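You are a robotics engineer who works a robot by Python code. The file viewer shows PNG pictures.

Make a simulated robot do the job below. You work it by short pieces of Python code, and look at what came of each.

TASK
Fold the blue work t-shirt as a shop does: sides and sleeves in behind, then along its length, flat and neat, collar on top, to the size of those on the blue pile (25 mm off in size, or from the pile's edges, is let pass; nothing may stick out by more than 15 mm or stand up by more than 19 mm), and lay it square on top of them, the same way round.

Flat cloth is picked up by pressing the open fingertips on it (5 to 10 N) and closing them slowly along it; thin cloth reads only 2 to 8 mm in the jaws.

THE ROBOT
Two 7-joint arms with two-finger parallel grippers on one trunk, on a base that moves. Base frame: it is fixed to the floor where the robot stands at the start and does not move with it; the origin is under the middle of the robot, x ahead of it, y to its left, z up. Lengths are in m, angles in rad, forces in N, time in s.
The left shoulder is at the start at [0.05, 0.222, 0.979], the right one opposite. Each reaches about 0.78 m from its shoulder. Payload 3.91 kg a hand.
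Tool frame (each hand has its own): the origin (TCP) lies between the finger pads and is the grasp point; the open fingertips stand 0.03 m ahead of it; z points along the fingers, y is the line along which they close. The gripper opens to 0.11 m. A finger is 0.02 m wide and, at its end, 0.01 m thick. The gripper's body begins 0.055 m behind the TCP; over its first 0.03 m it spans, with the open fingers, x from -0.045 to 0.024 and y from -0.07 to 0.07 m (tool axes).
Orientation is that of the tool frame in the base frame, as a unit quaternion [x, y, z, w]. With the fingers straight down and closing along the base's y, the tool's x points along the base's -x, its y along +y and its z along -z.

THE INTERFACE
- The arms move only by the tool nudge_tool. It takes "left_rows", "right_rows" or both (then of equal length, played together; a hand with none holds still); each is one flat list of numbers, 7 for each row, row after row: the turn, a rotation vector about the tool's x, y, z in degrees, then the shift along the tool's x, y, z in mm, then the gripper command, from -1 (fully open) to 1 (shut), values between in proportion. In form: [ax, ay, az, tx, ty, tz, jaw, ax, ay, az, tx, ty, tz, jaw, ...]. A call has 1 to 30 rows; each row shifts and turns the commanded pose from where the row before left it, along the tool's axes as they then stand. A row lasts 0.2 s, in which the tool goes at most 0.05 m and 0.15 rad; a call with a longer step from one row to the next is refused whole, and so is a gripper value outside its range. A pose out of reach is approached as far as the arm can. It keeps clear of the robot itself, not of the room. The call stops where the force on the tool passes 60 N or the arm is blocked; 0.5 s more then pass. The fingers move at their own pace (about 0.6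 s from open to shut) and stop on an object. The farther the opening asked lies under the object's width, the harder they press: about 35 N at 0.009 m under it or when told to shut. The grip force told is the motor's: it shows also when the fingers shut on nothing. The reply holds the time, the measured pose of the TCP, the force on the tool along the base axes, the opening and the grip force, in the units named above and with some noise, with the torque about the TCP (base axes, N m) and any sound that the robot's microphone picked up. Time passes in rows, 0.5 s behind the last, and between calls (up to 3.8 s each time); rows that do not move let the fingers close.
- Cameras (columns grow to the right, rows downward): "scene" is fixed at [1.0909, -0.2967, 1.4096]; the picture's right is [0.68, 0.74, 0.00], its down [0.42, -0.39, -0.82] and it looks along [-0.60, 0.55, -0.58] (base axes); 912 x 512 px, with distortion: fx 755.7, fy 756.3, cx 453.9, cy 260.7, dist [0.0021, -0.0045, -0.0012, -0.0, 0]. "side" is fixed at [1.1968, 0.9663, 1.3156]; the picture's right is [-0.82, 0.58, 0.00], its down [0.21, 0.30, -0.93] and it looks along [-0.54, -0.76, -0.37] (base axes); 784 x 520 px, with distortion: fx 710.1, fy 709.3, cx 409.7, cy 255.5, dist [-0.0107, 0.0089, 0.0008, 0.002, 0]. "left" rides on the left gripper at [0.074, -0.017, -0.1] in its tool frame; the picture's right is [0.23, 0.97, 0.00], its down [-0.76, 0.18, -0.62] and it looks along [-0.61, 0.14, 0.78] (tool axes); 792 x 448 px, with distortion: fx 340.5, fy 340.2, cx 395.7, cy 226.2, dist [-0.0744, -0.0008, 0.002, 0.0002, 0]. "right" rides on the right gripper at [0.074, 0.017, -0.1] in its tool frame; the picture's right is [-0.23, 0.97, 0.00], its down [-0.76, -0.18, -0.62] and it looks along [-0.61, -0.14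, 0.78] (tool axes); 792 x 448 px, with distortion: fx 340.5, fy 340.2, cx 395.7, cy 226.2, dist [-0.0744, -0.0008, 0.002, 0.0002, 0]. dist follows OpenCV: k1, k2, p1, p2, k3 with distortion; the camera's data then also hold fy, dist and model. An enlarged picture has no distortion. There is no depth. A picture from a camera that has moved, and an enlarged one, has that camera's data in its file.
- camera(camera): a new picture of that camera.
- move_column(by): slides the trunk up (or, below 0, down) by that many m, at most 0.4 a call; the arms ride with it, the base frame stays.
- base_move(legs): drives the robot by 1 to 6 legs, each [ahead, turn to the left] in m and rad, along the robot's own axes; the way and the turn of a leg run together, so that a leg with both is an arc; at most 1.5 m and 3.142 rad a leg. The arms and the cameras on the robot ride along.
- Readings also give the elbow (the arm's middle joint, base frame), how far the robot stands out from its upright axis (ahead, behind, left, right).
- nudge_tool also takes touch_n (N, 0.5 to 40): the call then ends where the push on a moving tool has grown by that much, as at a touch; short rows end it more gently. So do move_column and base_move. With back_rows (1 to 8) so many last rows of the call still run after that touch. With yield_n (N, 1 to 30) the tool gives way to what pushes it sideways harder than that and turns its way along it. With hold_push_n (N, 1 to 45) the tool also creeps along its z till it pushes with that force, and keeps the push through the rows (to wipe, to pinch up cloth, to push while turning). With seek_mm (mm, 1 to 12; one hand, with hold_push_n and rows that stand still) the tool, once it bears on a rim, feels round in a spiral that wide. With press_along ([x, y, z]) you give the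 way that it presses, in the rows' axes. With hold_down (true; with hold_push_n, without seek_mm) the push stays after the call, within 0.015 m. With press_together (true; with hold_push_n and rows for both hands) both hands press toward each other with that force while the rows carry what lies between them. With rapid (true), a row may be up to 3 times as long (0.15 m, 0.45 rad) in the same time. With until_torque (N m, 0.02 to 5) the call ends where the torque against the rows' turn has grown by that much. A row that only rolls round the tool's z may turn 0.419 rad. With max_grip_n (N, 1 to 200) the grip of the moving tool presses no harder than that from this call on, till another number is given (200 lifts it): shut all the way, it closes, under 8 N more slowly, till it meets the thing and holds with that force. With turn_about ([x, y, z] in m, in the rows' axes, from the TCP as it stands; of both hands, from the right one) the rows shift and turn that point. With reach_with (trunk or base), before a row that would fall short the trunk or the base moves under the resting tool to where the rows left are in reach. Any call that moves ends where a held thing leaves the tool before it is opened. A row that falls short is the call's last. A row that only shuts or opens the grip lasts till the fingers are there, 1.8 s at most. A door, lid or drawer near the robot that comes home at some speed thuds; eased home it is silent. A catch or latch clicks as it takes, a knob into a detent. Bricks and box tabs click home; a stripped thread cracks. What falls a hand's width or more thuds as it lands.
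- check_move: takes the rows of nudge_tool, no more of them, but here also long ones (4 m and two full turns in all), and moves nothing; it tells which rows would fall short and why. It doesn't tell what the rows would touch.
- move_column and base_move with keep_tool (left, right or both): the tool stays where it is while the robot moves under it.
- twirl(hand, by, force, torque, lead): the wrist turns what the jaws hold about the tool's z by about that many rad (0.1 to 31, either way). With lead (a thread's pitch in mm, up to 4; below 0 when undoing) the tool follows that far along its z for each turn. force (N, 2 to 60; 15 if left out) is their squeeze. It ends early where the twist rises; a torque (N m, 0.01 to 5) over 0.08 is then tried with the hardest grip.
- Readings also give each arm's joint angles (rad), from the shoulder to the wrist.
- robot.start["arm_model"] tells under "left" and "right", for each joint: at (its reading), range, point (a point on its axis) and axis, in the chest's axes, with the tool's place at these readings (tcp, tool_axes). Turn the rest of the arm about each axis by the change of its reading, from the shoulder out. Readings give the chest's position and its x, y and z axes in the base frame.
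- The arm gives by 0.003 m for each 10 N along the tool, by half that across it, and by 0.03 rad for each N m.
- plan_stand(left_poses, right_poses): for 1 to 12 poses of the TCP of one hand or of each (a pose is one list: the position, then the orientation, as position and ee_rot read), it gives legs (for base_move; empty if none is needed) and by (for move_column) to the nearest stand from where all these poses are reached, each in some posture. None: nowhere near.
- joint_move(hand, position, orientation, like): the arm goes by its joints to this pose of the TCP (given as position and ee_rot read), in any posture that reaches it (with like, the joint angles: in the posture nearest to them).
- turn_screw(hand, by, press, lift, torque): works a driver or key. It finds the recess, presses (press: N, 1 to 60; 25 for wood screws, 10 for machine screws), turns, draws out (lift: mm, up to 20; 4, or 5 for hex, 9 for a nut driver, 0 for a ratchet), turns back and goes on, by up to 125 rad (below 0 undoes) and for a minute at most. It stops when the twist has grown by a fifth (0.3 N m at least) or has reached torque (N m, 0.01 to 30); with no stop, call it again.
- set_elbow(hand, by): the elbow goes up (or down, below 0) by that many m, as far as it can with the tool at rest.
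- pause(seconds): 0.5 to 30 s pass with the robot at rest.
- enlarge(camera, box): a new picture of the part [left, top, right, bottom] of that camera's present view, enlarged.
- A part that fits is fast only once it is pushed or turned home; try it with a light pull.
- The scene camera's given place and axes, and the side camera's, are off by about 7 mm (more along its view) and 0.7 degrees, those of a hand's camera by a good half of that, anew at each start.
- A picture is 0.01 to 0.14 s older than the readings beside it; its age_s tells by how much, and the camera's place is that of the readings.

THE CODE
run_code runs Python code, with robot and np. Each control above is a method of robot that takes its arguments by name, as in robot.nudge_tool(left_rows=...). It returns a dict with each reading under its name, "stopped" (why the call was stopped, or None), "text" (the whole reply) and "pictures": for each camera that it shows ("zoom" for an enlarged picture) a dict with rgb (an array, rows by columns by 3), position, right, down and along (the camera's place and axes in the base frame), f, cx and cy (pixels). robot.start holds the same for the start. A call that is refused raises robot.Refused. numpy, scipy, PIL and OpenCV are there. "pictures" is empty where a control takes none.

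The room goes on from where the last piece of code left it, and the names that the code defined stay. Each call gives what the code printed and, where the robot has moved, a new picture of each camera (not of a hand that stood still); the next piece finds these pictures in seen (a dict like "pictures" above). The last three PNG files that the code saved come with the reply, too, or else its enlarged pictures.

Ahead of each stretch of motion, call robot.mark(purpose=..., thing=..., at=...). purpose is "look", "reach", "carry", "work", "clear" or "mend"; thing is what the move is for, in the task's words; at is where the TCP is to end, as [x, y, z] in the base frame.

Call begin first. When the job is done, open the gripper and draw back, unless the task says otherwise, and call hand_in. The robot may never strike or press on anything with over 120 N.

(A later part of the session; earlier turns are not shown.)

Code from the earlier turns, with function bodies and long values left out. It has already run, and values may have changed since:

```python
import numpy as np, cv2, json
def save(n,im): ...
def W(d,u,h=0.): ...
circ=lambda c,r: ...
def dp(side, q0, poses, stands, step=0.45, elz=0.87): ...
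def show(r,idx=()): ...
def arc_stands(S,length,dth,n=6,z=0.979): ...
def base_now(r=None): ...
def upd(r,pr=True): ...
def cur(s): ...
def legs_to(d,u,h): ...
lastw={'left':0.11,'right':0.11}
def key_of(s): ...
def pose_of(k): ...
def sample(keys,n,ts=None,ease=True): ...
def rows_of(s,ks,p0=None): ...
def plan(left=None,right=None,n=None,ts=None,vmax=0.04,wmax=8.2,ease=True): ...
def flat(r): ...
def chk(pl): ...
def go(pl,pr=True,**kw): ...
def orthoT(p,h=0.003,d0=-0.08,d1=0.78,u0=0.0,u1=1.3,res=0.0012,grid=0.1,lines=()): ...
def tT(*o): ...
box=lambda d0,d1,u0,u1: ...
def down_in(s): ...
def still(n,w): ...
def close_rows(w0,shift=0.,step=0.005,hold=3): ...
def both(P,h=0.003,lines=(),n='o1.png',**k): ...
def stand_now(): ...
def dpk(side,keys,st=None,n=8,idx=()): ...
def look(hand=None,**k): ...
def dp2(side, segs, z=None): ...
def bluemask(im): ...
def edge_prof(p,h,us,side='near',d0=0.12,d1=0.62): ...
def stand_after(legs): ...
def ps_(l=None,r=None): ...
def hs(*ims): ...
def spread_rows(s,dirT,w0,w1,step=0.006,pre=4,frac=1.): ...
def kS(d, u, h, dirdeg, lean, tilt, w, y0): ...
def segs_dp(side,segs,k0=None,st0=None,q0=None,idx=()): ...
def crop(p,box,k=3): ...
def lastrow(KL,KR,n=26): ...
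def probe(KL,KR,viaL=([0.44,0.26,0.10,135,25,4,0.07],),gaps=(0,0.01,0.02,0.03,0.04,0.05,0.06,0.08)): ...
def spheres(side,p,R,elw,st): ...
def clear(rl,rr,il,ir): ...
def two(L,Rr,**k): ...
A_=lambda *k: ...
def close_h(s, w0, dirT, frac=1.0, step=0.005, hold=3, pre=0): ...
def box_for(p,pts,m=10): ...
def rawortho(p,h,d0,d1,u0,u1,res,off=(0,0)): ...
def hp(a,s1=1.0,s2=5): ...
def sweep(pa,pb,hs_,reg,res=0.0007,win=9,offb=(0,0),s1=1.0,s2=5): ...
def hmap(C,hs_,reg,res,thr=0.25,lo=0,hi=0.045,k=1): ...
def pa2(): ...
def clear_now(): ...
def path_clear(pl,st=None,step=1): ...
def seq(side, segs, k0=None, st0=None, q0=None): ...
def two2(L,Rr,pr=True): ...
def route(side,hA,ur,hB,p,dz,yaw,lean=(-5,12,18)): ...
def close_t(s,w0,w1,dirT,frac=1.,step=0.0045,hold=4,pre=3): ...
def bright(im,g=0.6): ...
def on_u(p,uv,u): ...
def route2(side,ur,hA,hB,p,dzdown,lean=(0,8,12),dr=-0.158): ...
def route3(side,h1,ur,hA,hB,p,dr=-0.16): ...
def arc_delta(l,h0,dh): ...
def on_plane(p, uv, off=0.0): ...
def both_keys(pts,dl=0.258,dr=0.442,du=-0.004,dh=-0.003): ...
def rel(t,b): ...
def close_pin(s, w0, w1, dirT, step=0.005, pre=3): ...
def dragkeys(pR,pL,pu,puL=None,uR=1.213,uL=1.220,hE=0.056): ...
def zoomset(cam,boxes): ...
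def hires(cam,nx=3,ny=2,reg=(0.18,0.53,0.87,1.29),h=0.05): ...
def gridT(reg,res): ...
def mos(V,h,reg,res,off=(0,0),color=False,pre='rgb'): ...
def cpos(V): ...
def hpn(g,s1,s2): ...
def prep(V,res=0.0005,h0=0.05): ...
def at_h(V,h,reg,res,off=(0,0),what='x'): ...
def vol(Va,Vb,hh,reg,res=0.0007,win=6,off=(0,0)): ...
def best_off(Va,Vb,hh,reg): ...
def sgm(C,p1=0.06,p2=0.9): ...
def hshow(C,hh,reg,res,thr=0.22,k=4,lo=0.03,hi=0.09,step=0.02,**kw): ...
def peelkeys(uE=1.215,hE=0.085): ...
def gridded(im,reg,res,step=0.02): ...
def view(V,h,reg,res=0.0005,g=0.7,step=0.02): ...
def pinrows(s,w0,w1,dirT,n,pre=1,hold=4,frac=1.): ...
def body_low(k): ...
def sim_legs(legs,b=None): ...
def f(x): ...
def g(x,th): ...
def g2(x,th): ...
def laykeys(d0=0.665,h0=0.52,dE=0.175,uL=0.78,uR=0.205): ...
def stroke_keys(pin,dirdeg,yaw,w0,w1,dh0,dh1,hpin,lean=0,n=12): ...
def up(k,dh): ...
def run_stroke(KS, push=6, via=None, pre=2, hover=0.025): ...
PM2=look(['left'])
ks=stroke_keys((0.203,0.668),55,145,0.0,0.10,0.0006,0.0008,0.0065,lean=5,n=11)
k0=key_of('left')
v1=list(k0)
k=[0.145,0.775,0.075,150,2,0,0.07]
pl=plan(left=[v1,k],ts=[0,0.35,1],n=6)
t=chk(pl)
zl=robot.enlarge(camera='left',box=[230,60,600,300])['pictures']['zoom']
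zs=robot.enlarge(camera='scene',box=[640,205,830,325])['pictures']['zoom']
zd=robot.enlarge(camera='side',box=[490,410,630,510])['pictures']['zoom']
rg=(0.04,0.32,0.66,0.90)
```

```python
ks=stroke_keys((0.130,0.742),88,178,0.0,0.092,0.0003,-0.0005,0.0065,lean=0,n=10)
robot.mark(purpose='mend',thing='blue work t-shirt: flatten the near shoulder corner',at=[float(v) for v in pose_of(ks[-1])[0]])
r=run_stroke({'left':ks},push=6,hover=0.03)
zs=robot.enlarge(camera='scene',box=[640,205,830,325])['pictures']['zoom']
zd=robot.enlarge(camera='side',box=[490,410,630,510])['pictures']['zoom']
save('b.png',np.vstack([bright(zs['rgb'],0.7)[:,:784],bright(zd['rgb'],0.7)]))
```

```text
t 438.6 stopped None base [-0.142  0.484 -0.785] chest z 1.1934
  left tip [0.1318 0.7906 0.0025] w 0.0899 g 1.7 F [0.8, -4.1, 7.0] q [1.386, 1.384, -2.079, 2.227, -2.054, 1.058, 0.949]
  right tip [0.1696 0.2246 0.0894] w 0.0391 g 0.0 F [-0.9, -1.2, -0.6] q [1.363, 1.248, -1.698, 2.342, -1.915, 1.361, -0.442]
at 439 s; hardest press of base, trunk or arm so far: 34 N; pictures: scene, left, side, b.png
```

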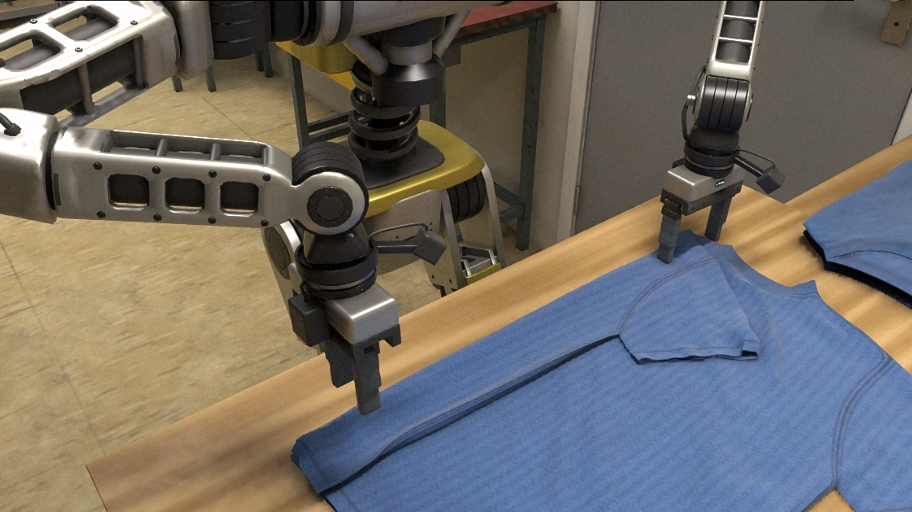

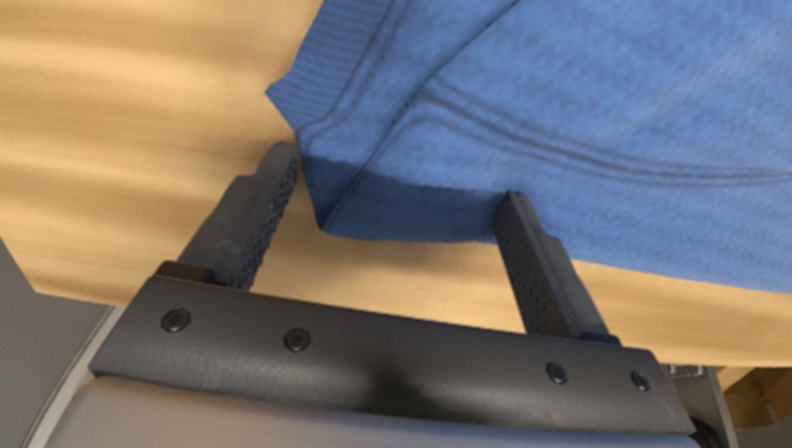

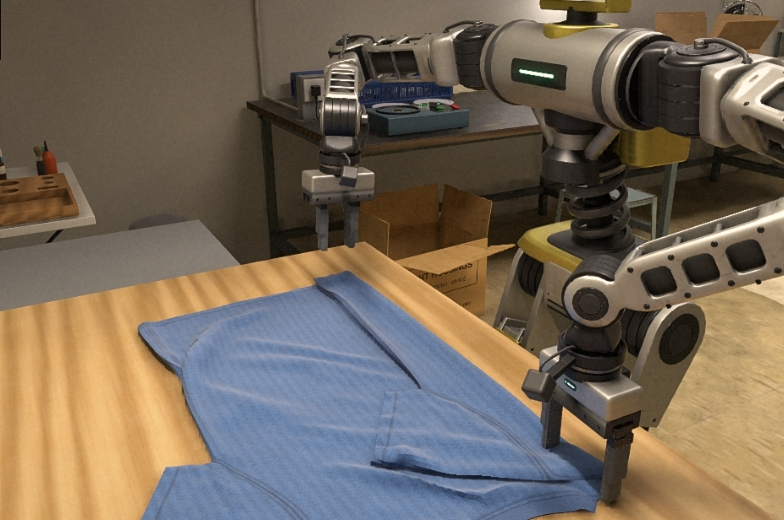

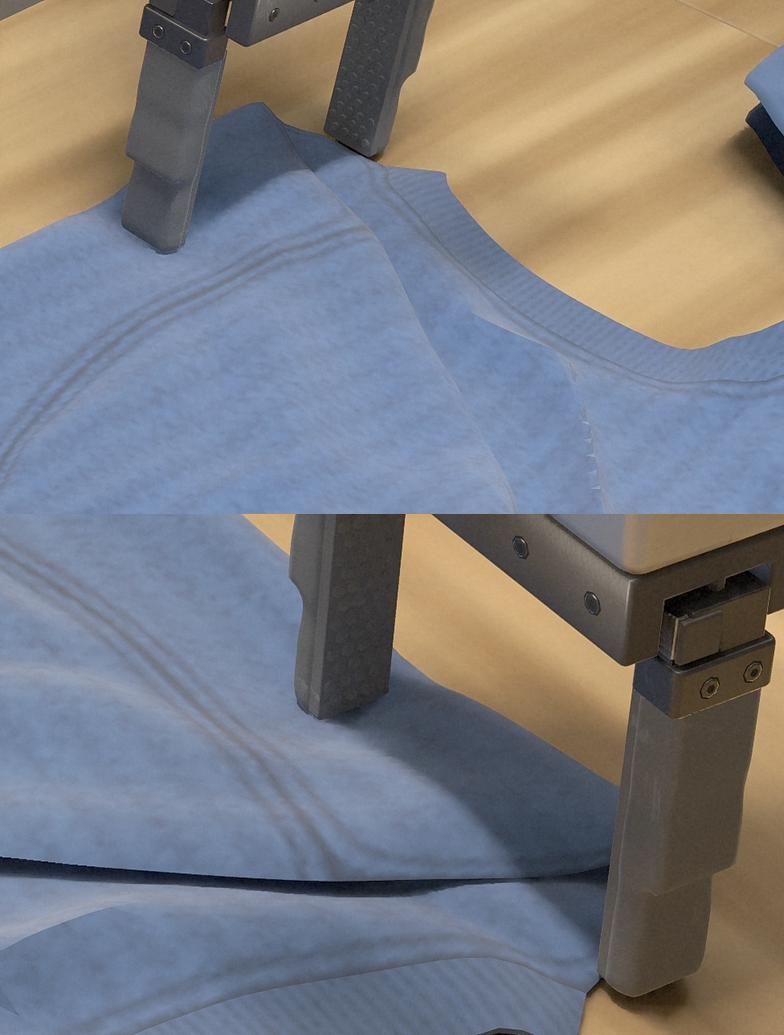

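```python
k0=key_of('left');v1=list(k0);v1[2]=0.04
L=[v1,[0.30,0.75,0.09,175,14,0,0.07],[0.50,0.695,0.09,165,32,-6,0.055]]
k1=list(key_of('right'))
Rr=[[0.19,0.225,0.09,-90,4,0,0.04],[0.29,0.22,0.09,-90,5,0,0.05],[0.435,0.213,0.09,-90,8,0,0.055]]
pl=plan(left=L,right=Rr,ts=[0,0.17,0.55,1]);t=chk(pl);print(path_clear(pl)[:6]);assert 'every row' in t
robot.mark(purpose='reach',thing='blue work t-shirt: far sleeve and far hem corner',at=[float(v) for v in W(0.54,0.695,0.11)])
r=go(pl,pr=False)
r=robot.move_column(by=-0.21,keep_tool='both');upd(r,False)
r=robot.base_move(legs=[[0.036,float(np.radians(0.8))]]);upd(r)
PP2=look(['left','right'])
rg=(0.36,0.66,0.50,0.88);rg2=(0.36,0.66,0.10,0.48)
save('c.png',hs(gridded(orthoT(PP2['left'],0.004,*rg,0.0005,0),rg,0.0005,0.02),gridded(orthoT(PP2['right'],0.006,*rg2,0.0005,0),rg2,0.0005,0.02)))
zd=robot.enlarge(camera='side',box=[110,290,290,400])['pictures']['zoom'];save('b.png',zd['rgb'])
```

```text
check 19 every row is in reach
('margins', 0.12, 0.24, 'D', np.float64(0.487), np.float64(0.509))
t 447.3 stopped None base [-0.106  0.48   0.074] chest z 0.9854
  left tip [0.5331 0.7063 0.0857] w 0.0549 g 0.0 F [-2.1, -1.0, 1.1] q [1.819, 0.696, -1.676, 1.344, -1.677, 1.176, 0.443]
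  right tip [0.4748 0.2222 0.0904] w 0.053 g 0.1 F [-0.7, -1.2, 0.0] q [1.775, 0.63, -1.497, 1.126, -1.566, 1.688, -1.087]
at 447 s; hardest press of base, trunk or arm so far: 34 N; pictures: scene, right, left, side, c.png, b.png
```

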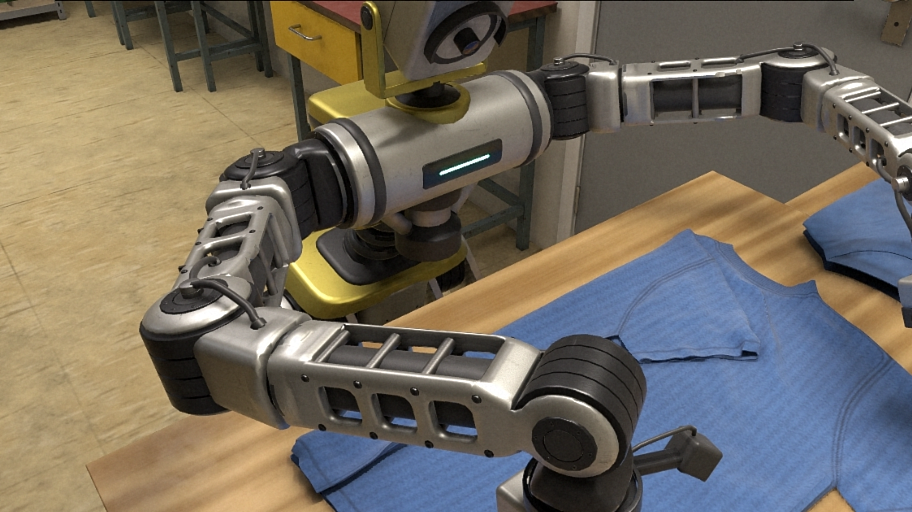

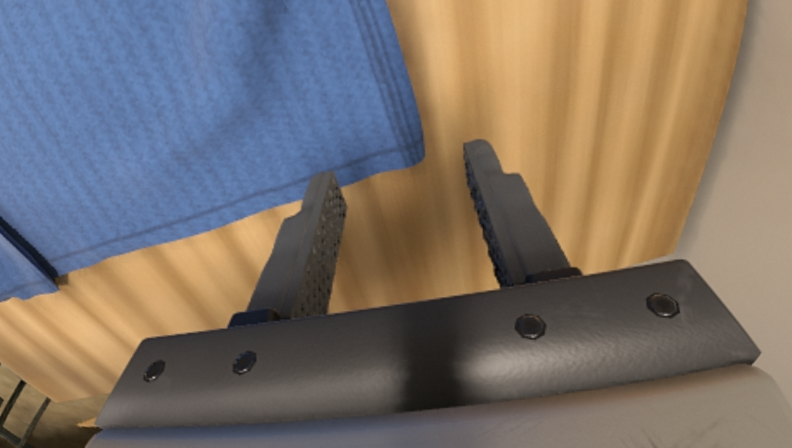

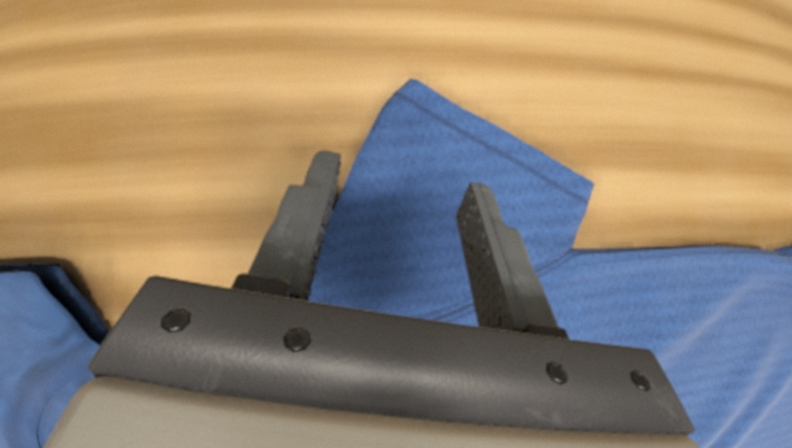

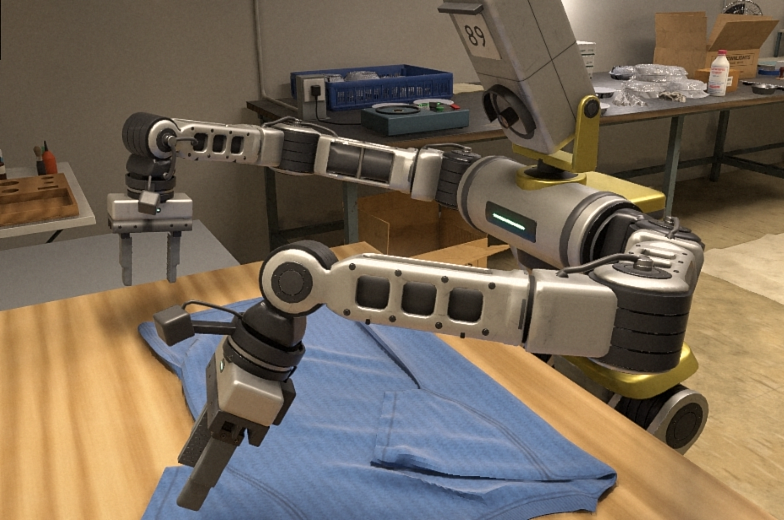

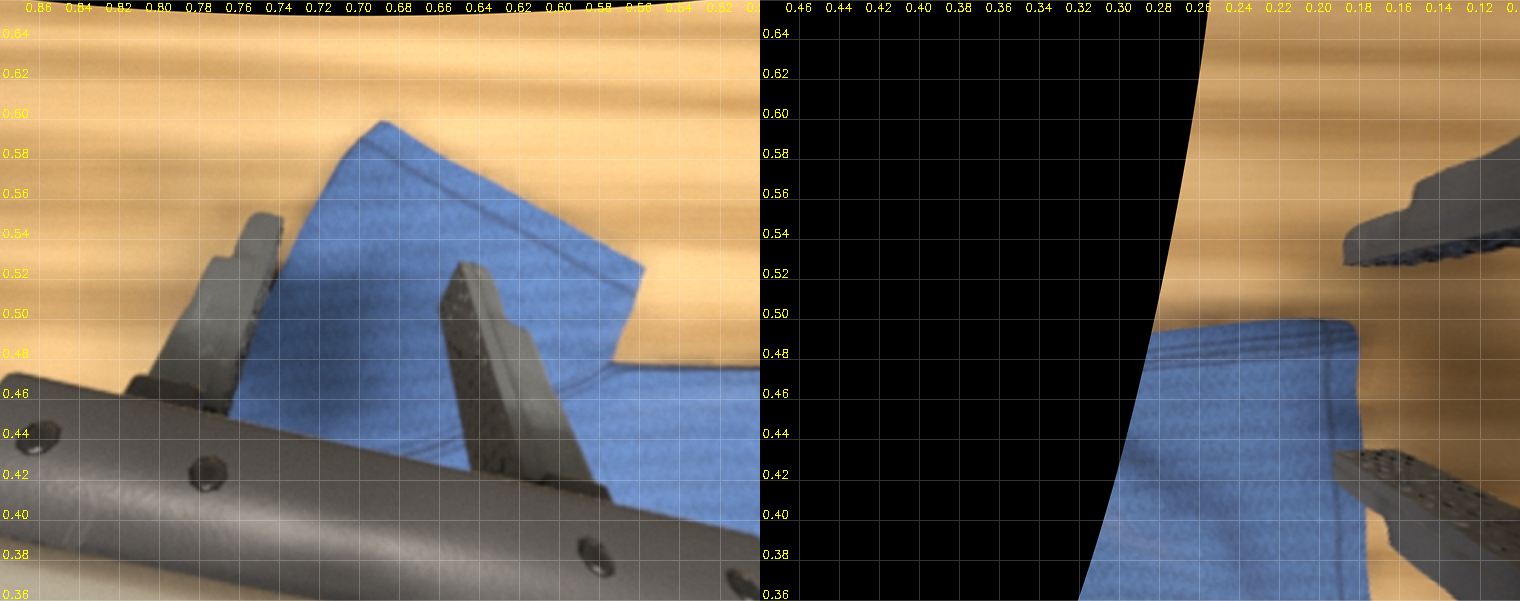

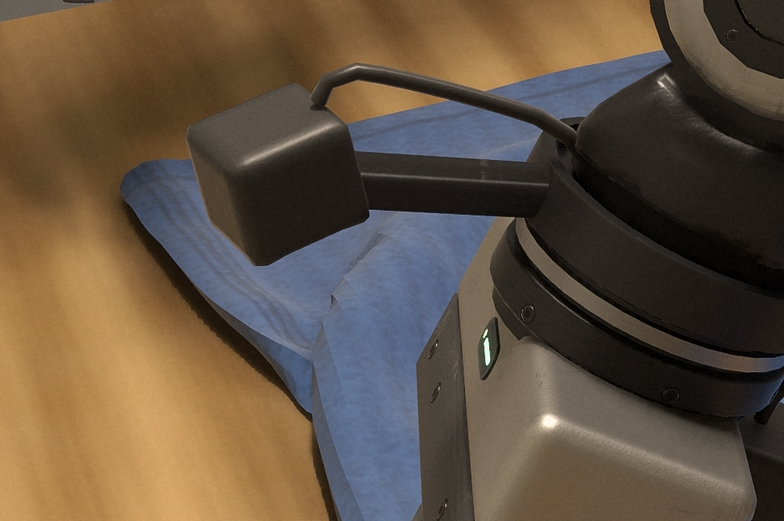

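```python
kL=kS(0.577,0.686,0.0105,-35,-42,0,0.047,235);print(np.round(kL,3))
kR=[0.486,0.208,0.005,-90,0,0,0.043]
def foldkeys():
    L=[[0.572,0.696,0.03,235,24,33,0],[0.585,0.698,0.05,235,26,32,0],[0.51,0.697,0.145,242,22,24,0],[0.37,0.696,0.19,255,10,12,0],[0.245,0.696,0.125,268,0,5,0],[0.178,0.696,0.018,278,-6,0,0]]
    Rr=[[0.471,0.206,0.02,-90,0,0,0],[0.474,0.203,0.03,-90,1,0,0],[0.44,0.203,0.07,-90,2,0,0],[0.372,0.203,0.092,-90,0,0,0],[0.32,0.203,0.062,-90,-6,0,0],[0.295,0.203,0.014,-90,-12,0,0]]
    return L,Rr
L,Rr=foldkeys()
two2([('arm',[kL]),('arm',L[:2]),('arm',L[2:4]),('arm',L[4:])],[('arm',[kR]),('arm',Rr[:2]),('arm',Rr[2:4]),('arm',Rr[4:])])
pl=plan(left=[up(kL,0.035),kL],right=[up(kR,0.035),kR],ts=[0,0.75,1]);chk(pl)
p2=plan(left=[up(kL,0.035),kL]+L,right=[up(kR,0.035),kR]+Rr,n=30);chk(p2);print(body_low(kL))
```

```text
[  0.577   0.686   0.01  235.     24.09   34.404   0.047]
   L 0.16 [0.57 0.49j2] [0.56 0.53j6] [0.45 0.38j6] [0.26 0.16j4]
   R 0.42 [0.55 0.51j3] [0.53 0.49j6] [0.45 0.44j6] [0.40 0.43j3]
   clr 0.196wrist-cam 0.223wrist-cam 0.312body-cam 0.334upper-upper
check 18 every row is in reach
check 30 every row is in reach
[0.468 0.652 0.044]
at 447 s; hardest press of base, trunk or arm so far: 34 N; pictures: scene, side
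```

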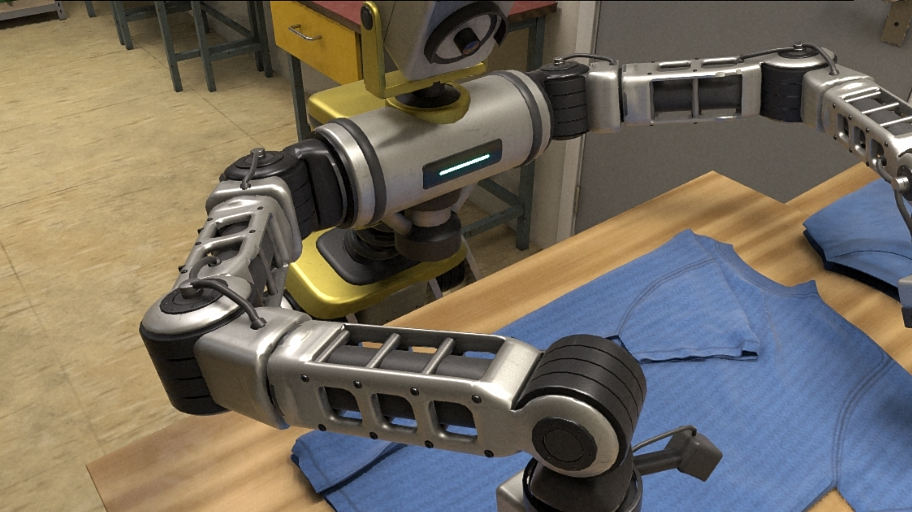

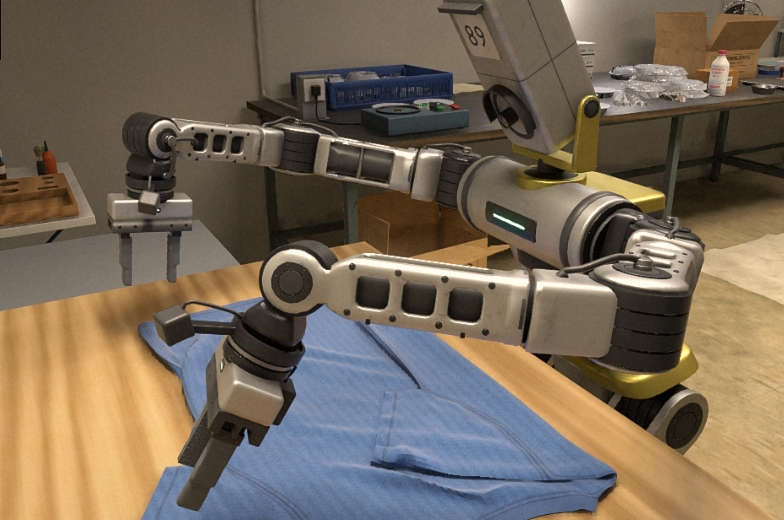

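```python
kL=kS(0.577,0.686,0.0105,-35,-42,1.8,0.047,235);kR=[0.486,0.208,0.005,-90,-1.6,0,0.043]
pl=plan(left=[up(kL,0.035),kL],right=[up(kR,0.035),kR],ts=[0,0.75,1])
robot.mark(purpose='reach',thing='blue work t-shirt: far sleeve and far hem corner',at=[float(v) for v in pose_of(kL)[0]])
r=go(pl,pr=False)
r=robot.nudge_tool(left_rows=still(3,0.047),right_rows=still(3,0.043),hold_push_n=6,press_along=pa2());upd(r)
PQ2=look(['left','right'])
save('a.png',np.vstack([PQ2['left']['rgb'],PQ2['right']['rgb']]))
print(key_of('left').round(4),key_of('right').round(4))
```

```text
t 452.4 stopped None base [-0.106  0.48   0.074] chest z 0.9854
  left tip [0.5773 0.6871 0.0085] w 0.0459 g 0.1 F [-2.1, 0.9, 2.7] q [1.644, 0.021, -1.901, 0.583, -1.991, 1.454, 1.578]
  right tip [0.486  0.2065 0.001 ] w 0.044 g 0.0 F [-1.7, 1.7, 3.1] q [1.627, 0.508, -1.546, 0.833, -1.562, 1.669, -1.244]
[  0.5773   0.6871   0.0085 234.9674  22.8129  35.1206   0.047 ] [  0.486    0.2065   0.001  -89.8077  -1.4564  -0.0719   0.043 ]
at 452 s; hardest press of base, trunk or arm so far: 34 N; pictures: scene, right, left, side, a.png
```

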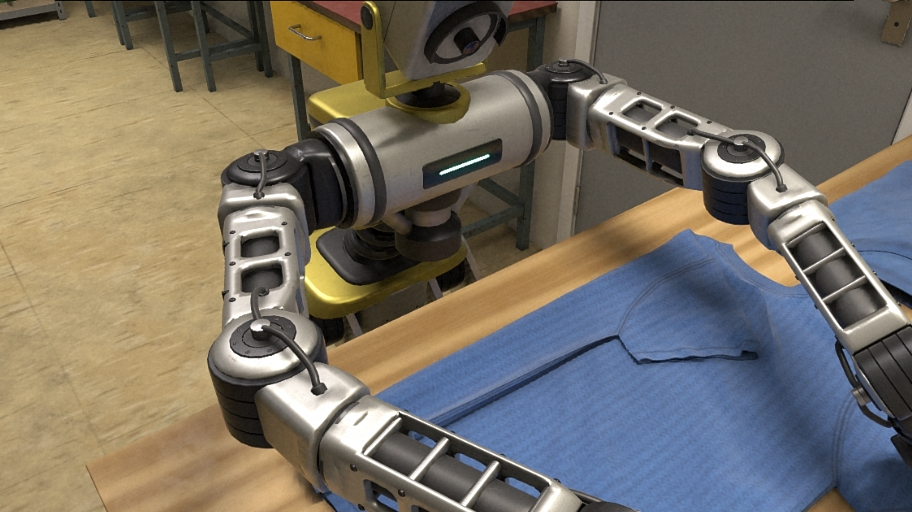

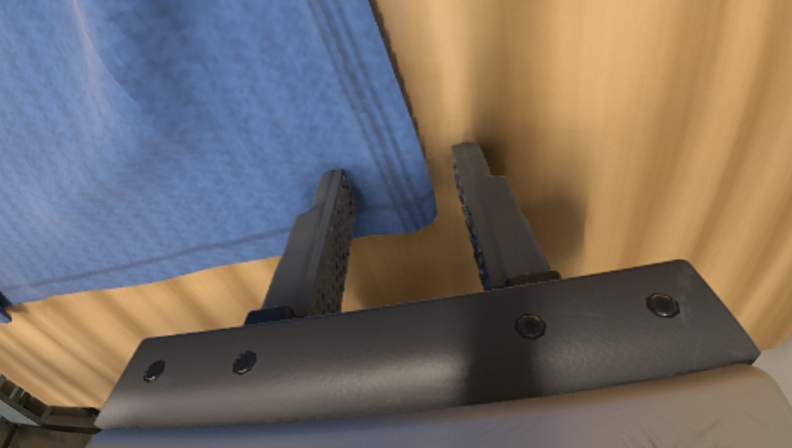

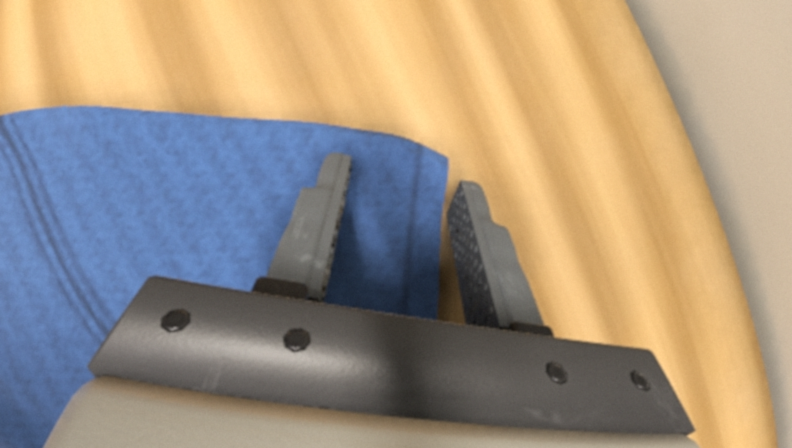

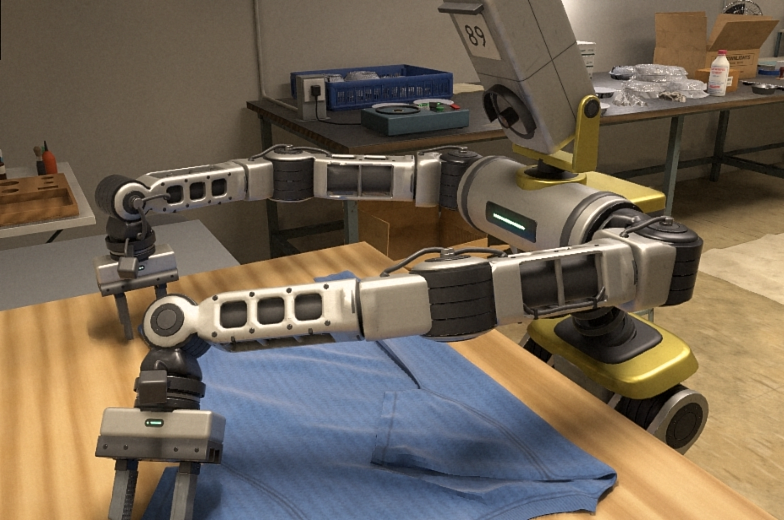

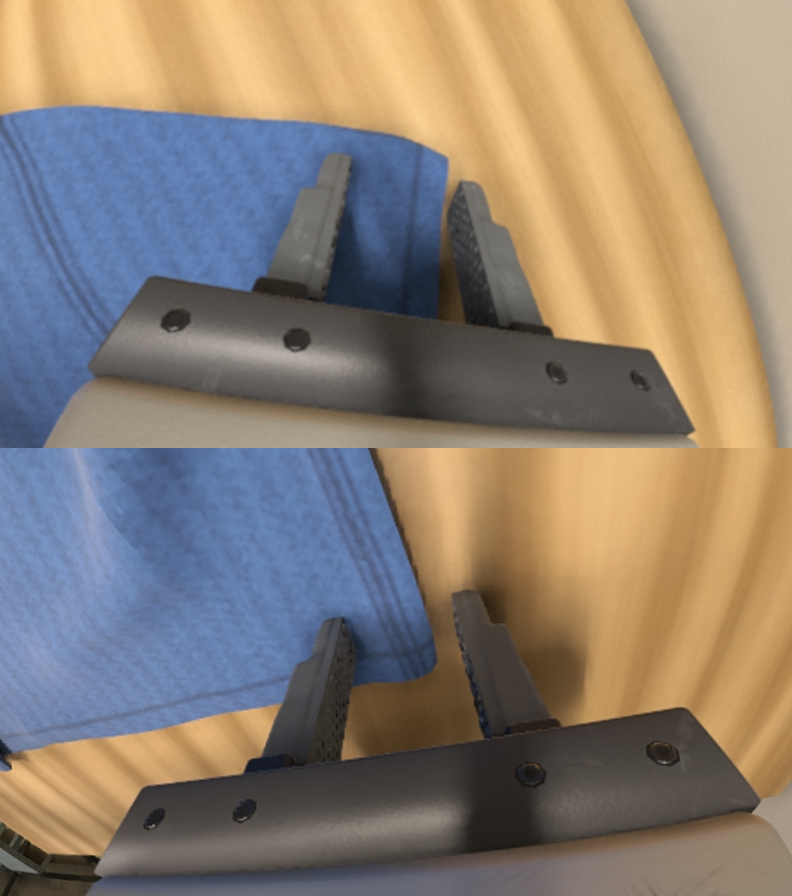

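```python
n_=(-np.cos(np.radians(35)),np.sin(np.radians(35)))
r=robot.nudge_tool(left_rows=pinrows('left',0.047,0.005,n_,7,pre=1,hold=3,frac=0.75),right_rows=pinrows('right',0.043,0.005,(-1,0),7,pre=1,hold=3,frac=0.85),hold_push_n=6,press_along=pa2());upd(r)
lastw['left']=lastw['right']=0.
print(key_of('left').round(4),key_of('right').round(4))
if min(r['left_gripper_width'],r['right_gripper_width'])>0.0008:
    L=[[0.570,0.697,0.024,235,24,34,0],[0.588,0.699,0.036,235,28,33,0]];Rr=[[0.471,0.205,0.014,-90,0,0,0],[0.474,0.202,0.024,-90,1,0,0]]
    pl=plan(left=L,right=Rr,n=5);chk(pl)
    robot.mark(purpose='work',thing='blue work t-shirt: fold the far side and sleeve in',at=[float(v) for v in W(0.178,0.696,0.048)])
    r=go(pl)
PR2=look(['left','right'])
rg=(0.04,0.62,0.12,0.92)
save('c.png',hs(*[gridded(orthoT(p,0.004,rg[0],rg[1],rg[2],rg[3],0.0009,0),rg,0.0009,0.05) for p in(PR2['scene'],PR2['side'])]))
```

```text
t 459.6 stopped None base [-0.106  0.48   0.074] chest z 0.9854
  left tip [0.5662 0.6965 0.008 ] w 0.0053 g 5.4 F [-2.1, -1.4, 6.1] q [1.667, 0.106, -1.908, 0.747, -2.004, 1.48, 1.655]
  right tip [0.4708 0.2057 0.0015] w 0.0025 g 32.8 F [1.6, 0.8, 6.4] q [1.623, 0.586, -1.538, 0.979, -1.557, 1.663, -1.178]
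[  0.5662   0.6965   0.008  235.182   22.9436  35.5606   0.    ] [  0.4708   0.2057   0.0015 -89.7304  -0.9878   0.2753   0.    ]
check 5 every row is in reach
t 461.1 stopped None base [-0.106  0.48   0.074] chest z 0.9854
  left tip [0.5879 0.6996 0.0338] w 0.0031 g 34.9 F [-2.6, -0.1, 1.7] q [1.702, 0.127, -1.887, 0.735, -2.018, 1.407, 1.628]
  right tip [0.4731 0.2019 0.0206] w 0.0025 g 33.2 F [-1.6, -0.7, -0.6] q [1.658, 0.593, -1.532, 0.991, -1.567, 1.682, -1.169]
at 461 s; hardest press of base, trunk or arm so far: 34 N; pictures: scene, right, left, side, c.png
```

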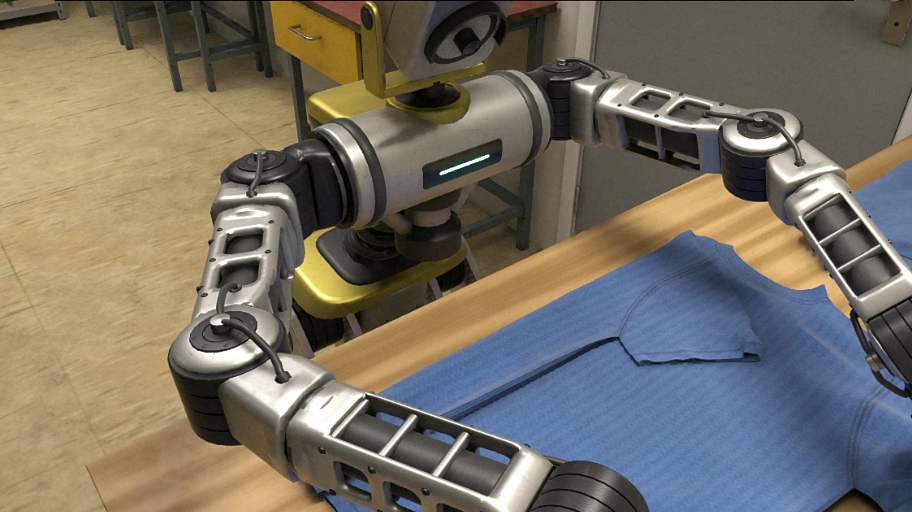

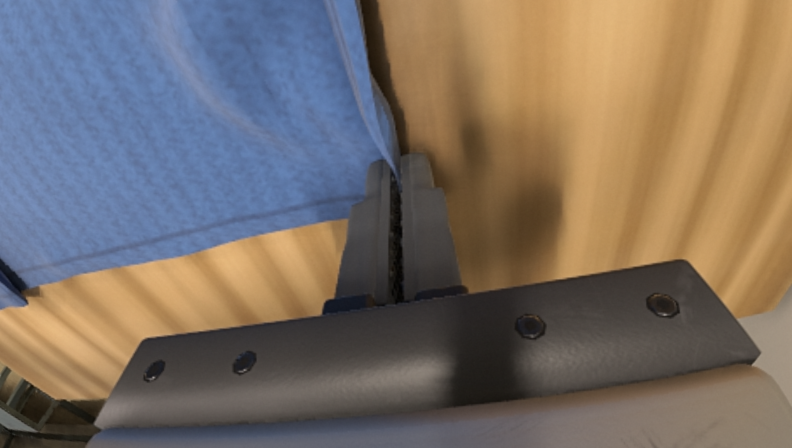

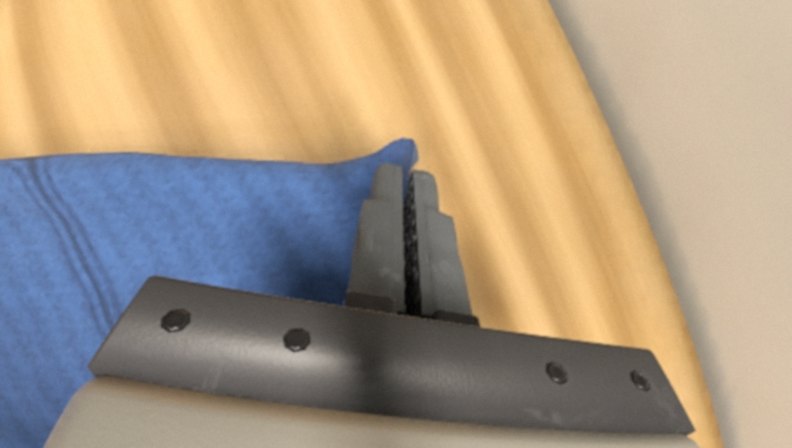

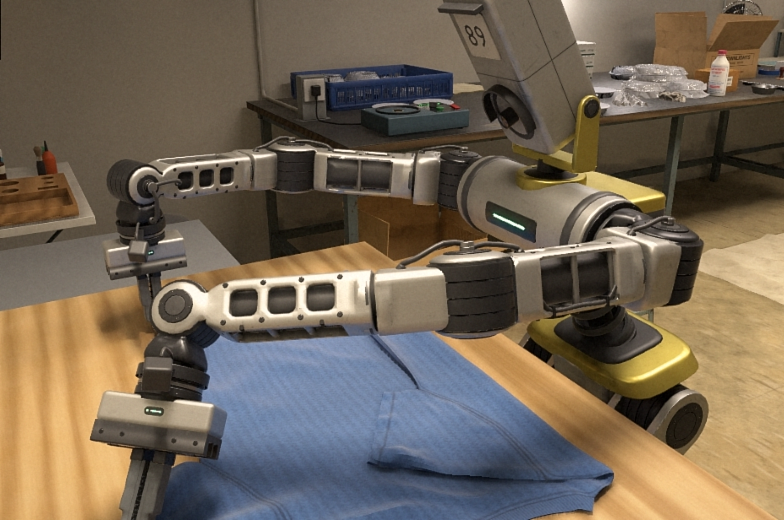

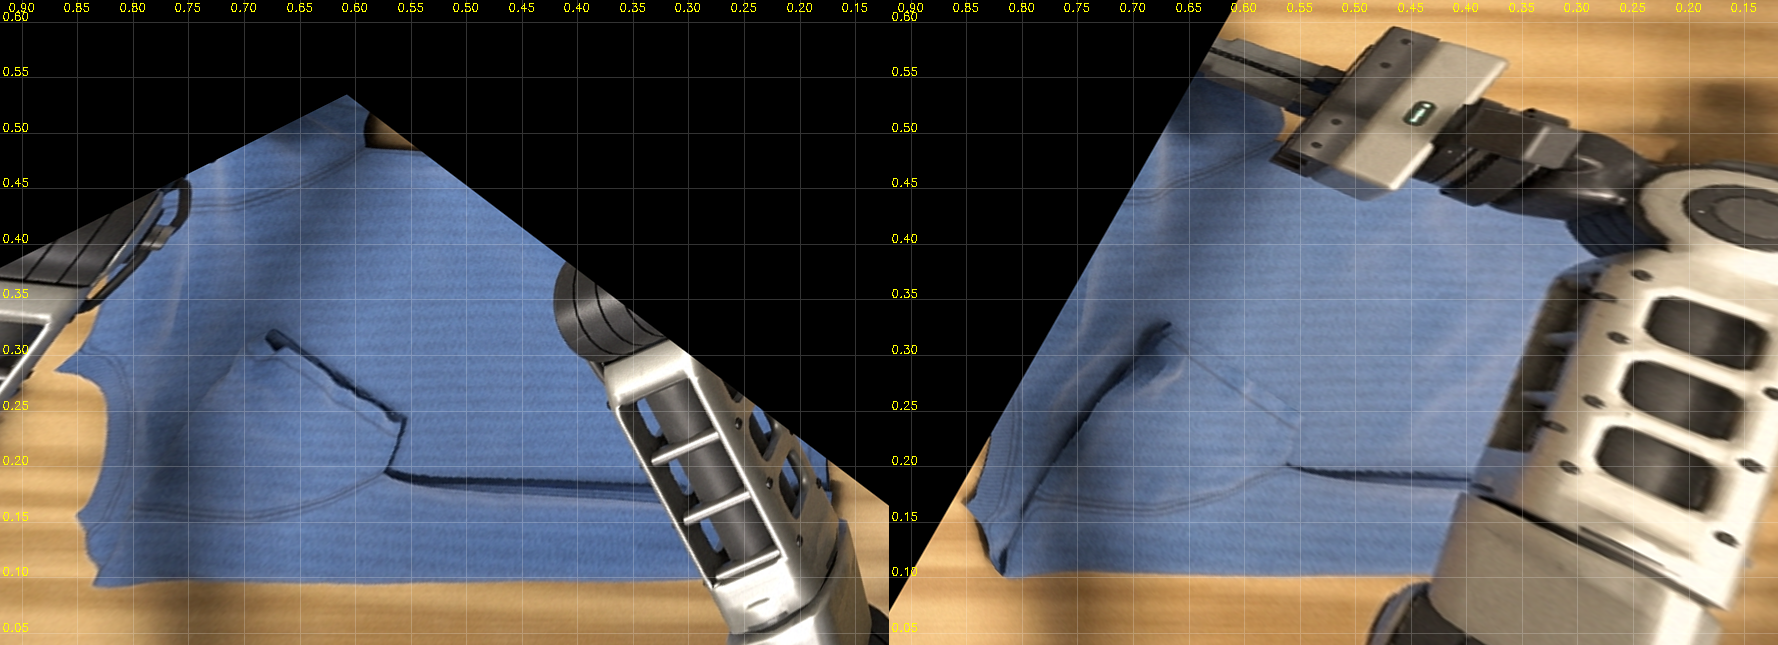

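```python
L=[[0.590,0.700,0.065,235,29,31,0],[0.52,0.699,0.15,242,22,24,0],[0.38,0.698,0.195,255,10,12,0],[0.26,0.698,0.135,268,0,5,0],[0.192,0.698,0.035,278,-6,0,0]]
Rr=[[0.469,0.202,0.034,-90,1,0,0],[0.44,0.203,0.07,-90,2,0,0],[0.378,0.203,0.09,-90,0,0,0],[0.33,0.203,0.062,-90,-6,0,0],[0.308,0.203,0.02,-90,-10,0,0]]
pl=plan(left=L,right=Rr,n=26,ts=[0,0.08,0.28,0.53,0.77,1]);t=chk(pl);print(path_clear(pl)[:6]);assert 'every row' in t
r=go(pl)
PS2=look(['left','right'])
rg=(0.04,0.50,0.12,0.92)
save('c.png',np.vstack([gridded(orthoT(p,0.006,rg[0],rg[1],rg[2],rg[3],0.0008,0),rg,0.0008,0.05) for p in(PS2['scene'],PS2['side'])]))
```

```text
check 26 every row is in reach
('margins', 0.23, 0.43, 'D', np.float64(0.559), np.float64(0.532))
t 466.8 stopped None base [-0.106  0.48   0.074] chest z 0.985
  left tip [0.1907 0.6965 0.0344] w 0.0031 g 34.8 F [0.0, 1.3, -0.7] q [2.155, 1.056, -1.944, 2.286, -1.171, 1.538, 2.871]
  right tip [0.3087 0.2034 0.0197] w 0.0025 g 33.3 F [-1.7, -0.4, 1.5] q [1.642, 0.988, -1.494, 1.733, -1.388, 1.822, -0.794]
at 467 s; hardest press of base, trunk or arm so far: 34 N; pictures: scene, right, left, side, c.png
```

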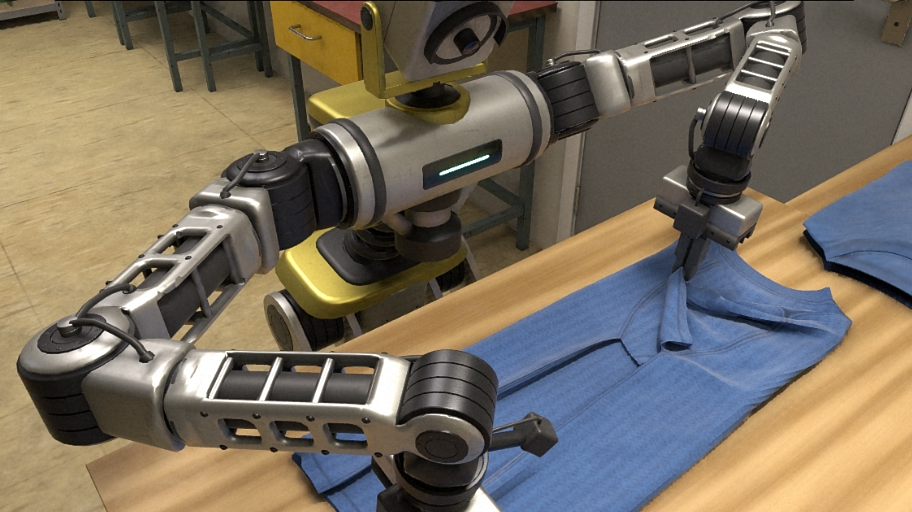

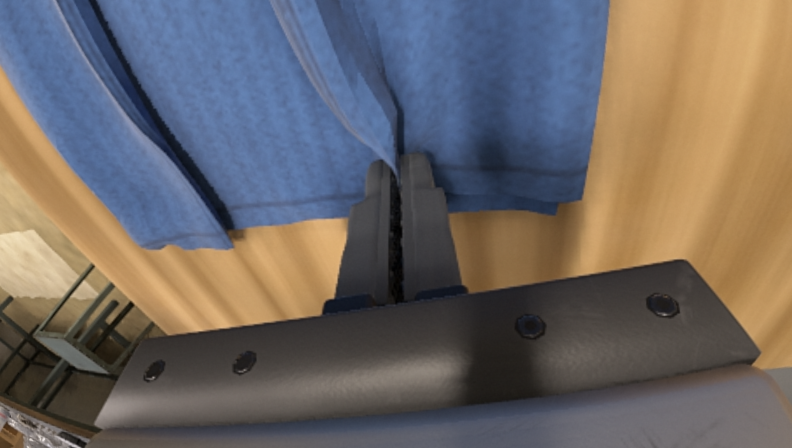

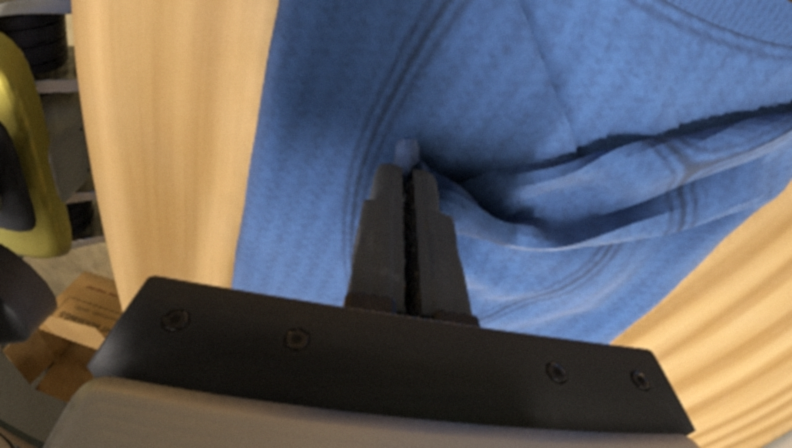

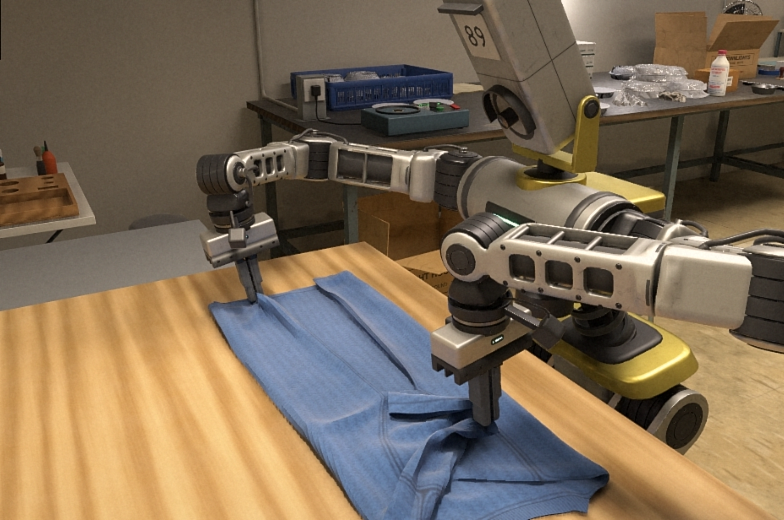

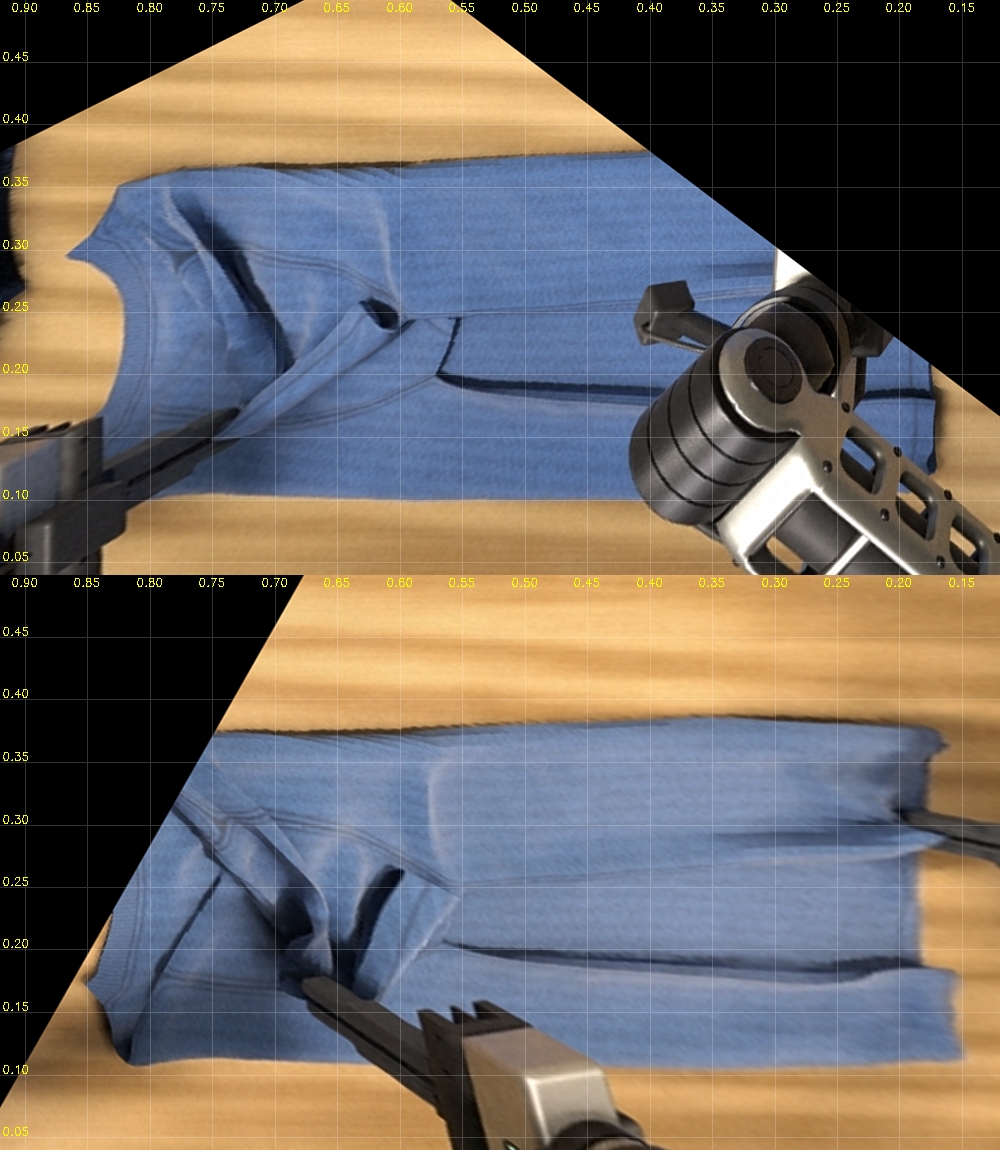

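```python
L=[[0.178,0.699,0.014,278,-6,0,0]];Rr=[[0.309,0.203,0.008,-90,-8,0,0]]
pl=plan(left=L,right=Rr,n=3);r=go(pl,pr=False)
lastw['left']=0.003;lastw['right']=0.003
L=[[0.166,0.697,0.014,278,-6,0,0.03],[0.17,0.697,0.045,276,-6,0,0.036],[0.215,0.69,0.085,250,-2,0,0.036],[0.265,0.68,0.10,215,4,0,0.03]]
Rr=[[0.296,0.203,0.010,-90,-8,0,0.03],[0.296,0.203,0.035,-90,-6,0,0.036],[0.30,0.21,0.06,-90,-3,0,0.03],[0.31,0.22,0.07,-90,0,0,0.02]]
pl=plan(left=L,right=Rr,ts=[0,0.2,0.36,0.68,1],ease=False,n=15);t=chk(pl);assert 'every row' in t
robot.mark(purpose='clear',thing='blue work t-shirt: far sleeve and hem corner',at=[float(v) for v in pose_of(L[-1])[0]])
r=go(pl)
PT2=look(['left','right'])
zs=robot.enlarge(camera='scene',box=[600,215,870,420])['pictures']['zoom']
zd=robot.enlarge(camera='side',box=[310,370,630,520])['pictures']['zoom']
rg=(0.06,0.42,0.50,0.90)
save('c.png',hs(gridded(orthoT(PT2['left'],0.01,*rg,0.0005,0),rg,0.0005,0.02),gridded(orthoT(zs,0.01,*rg,0.0005,0),rg,0.0005,0.02)))
save('b.png',np.vstack([bright(zs['rgb'],0.8)[:,64:848],bright(zd['rgb'],0.8)]))
```

```text
check 15 every row is in reach
t 471.5 stopped None base [-0.106  0.48   0.074] chest z 0.9852
  left tip [0.2646 0.6798 0.0997] w 0.031 g 0.1 F [-1.7, 2.8, -0.7] q [2.143, 0.923, -1.758, 2.061, -1.206, 1.623, 1.724]
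  right tip [0.3103 0.2198 0.0693] w 0.0195 g 0.0 F [-0.4, -2.2, -1.6] q [1.745, 1.011, -1.438, 1.859, -1.401, 1.81, -0.693]
at 472 s; hardest press of base, trunk or arm so far: 34 N; pictures: scene, right, left, side, c.png, b.png
```

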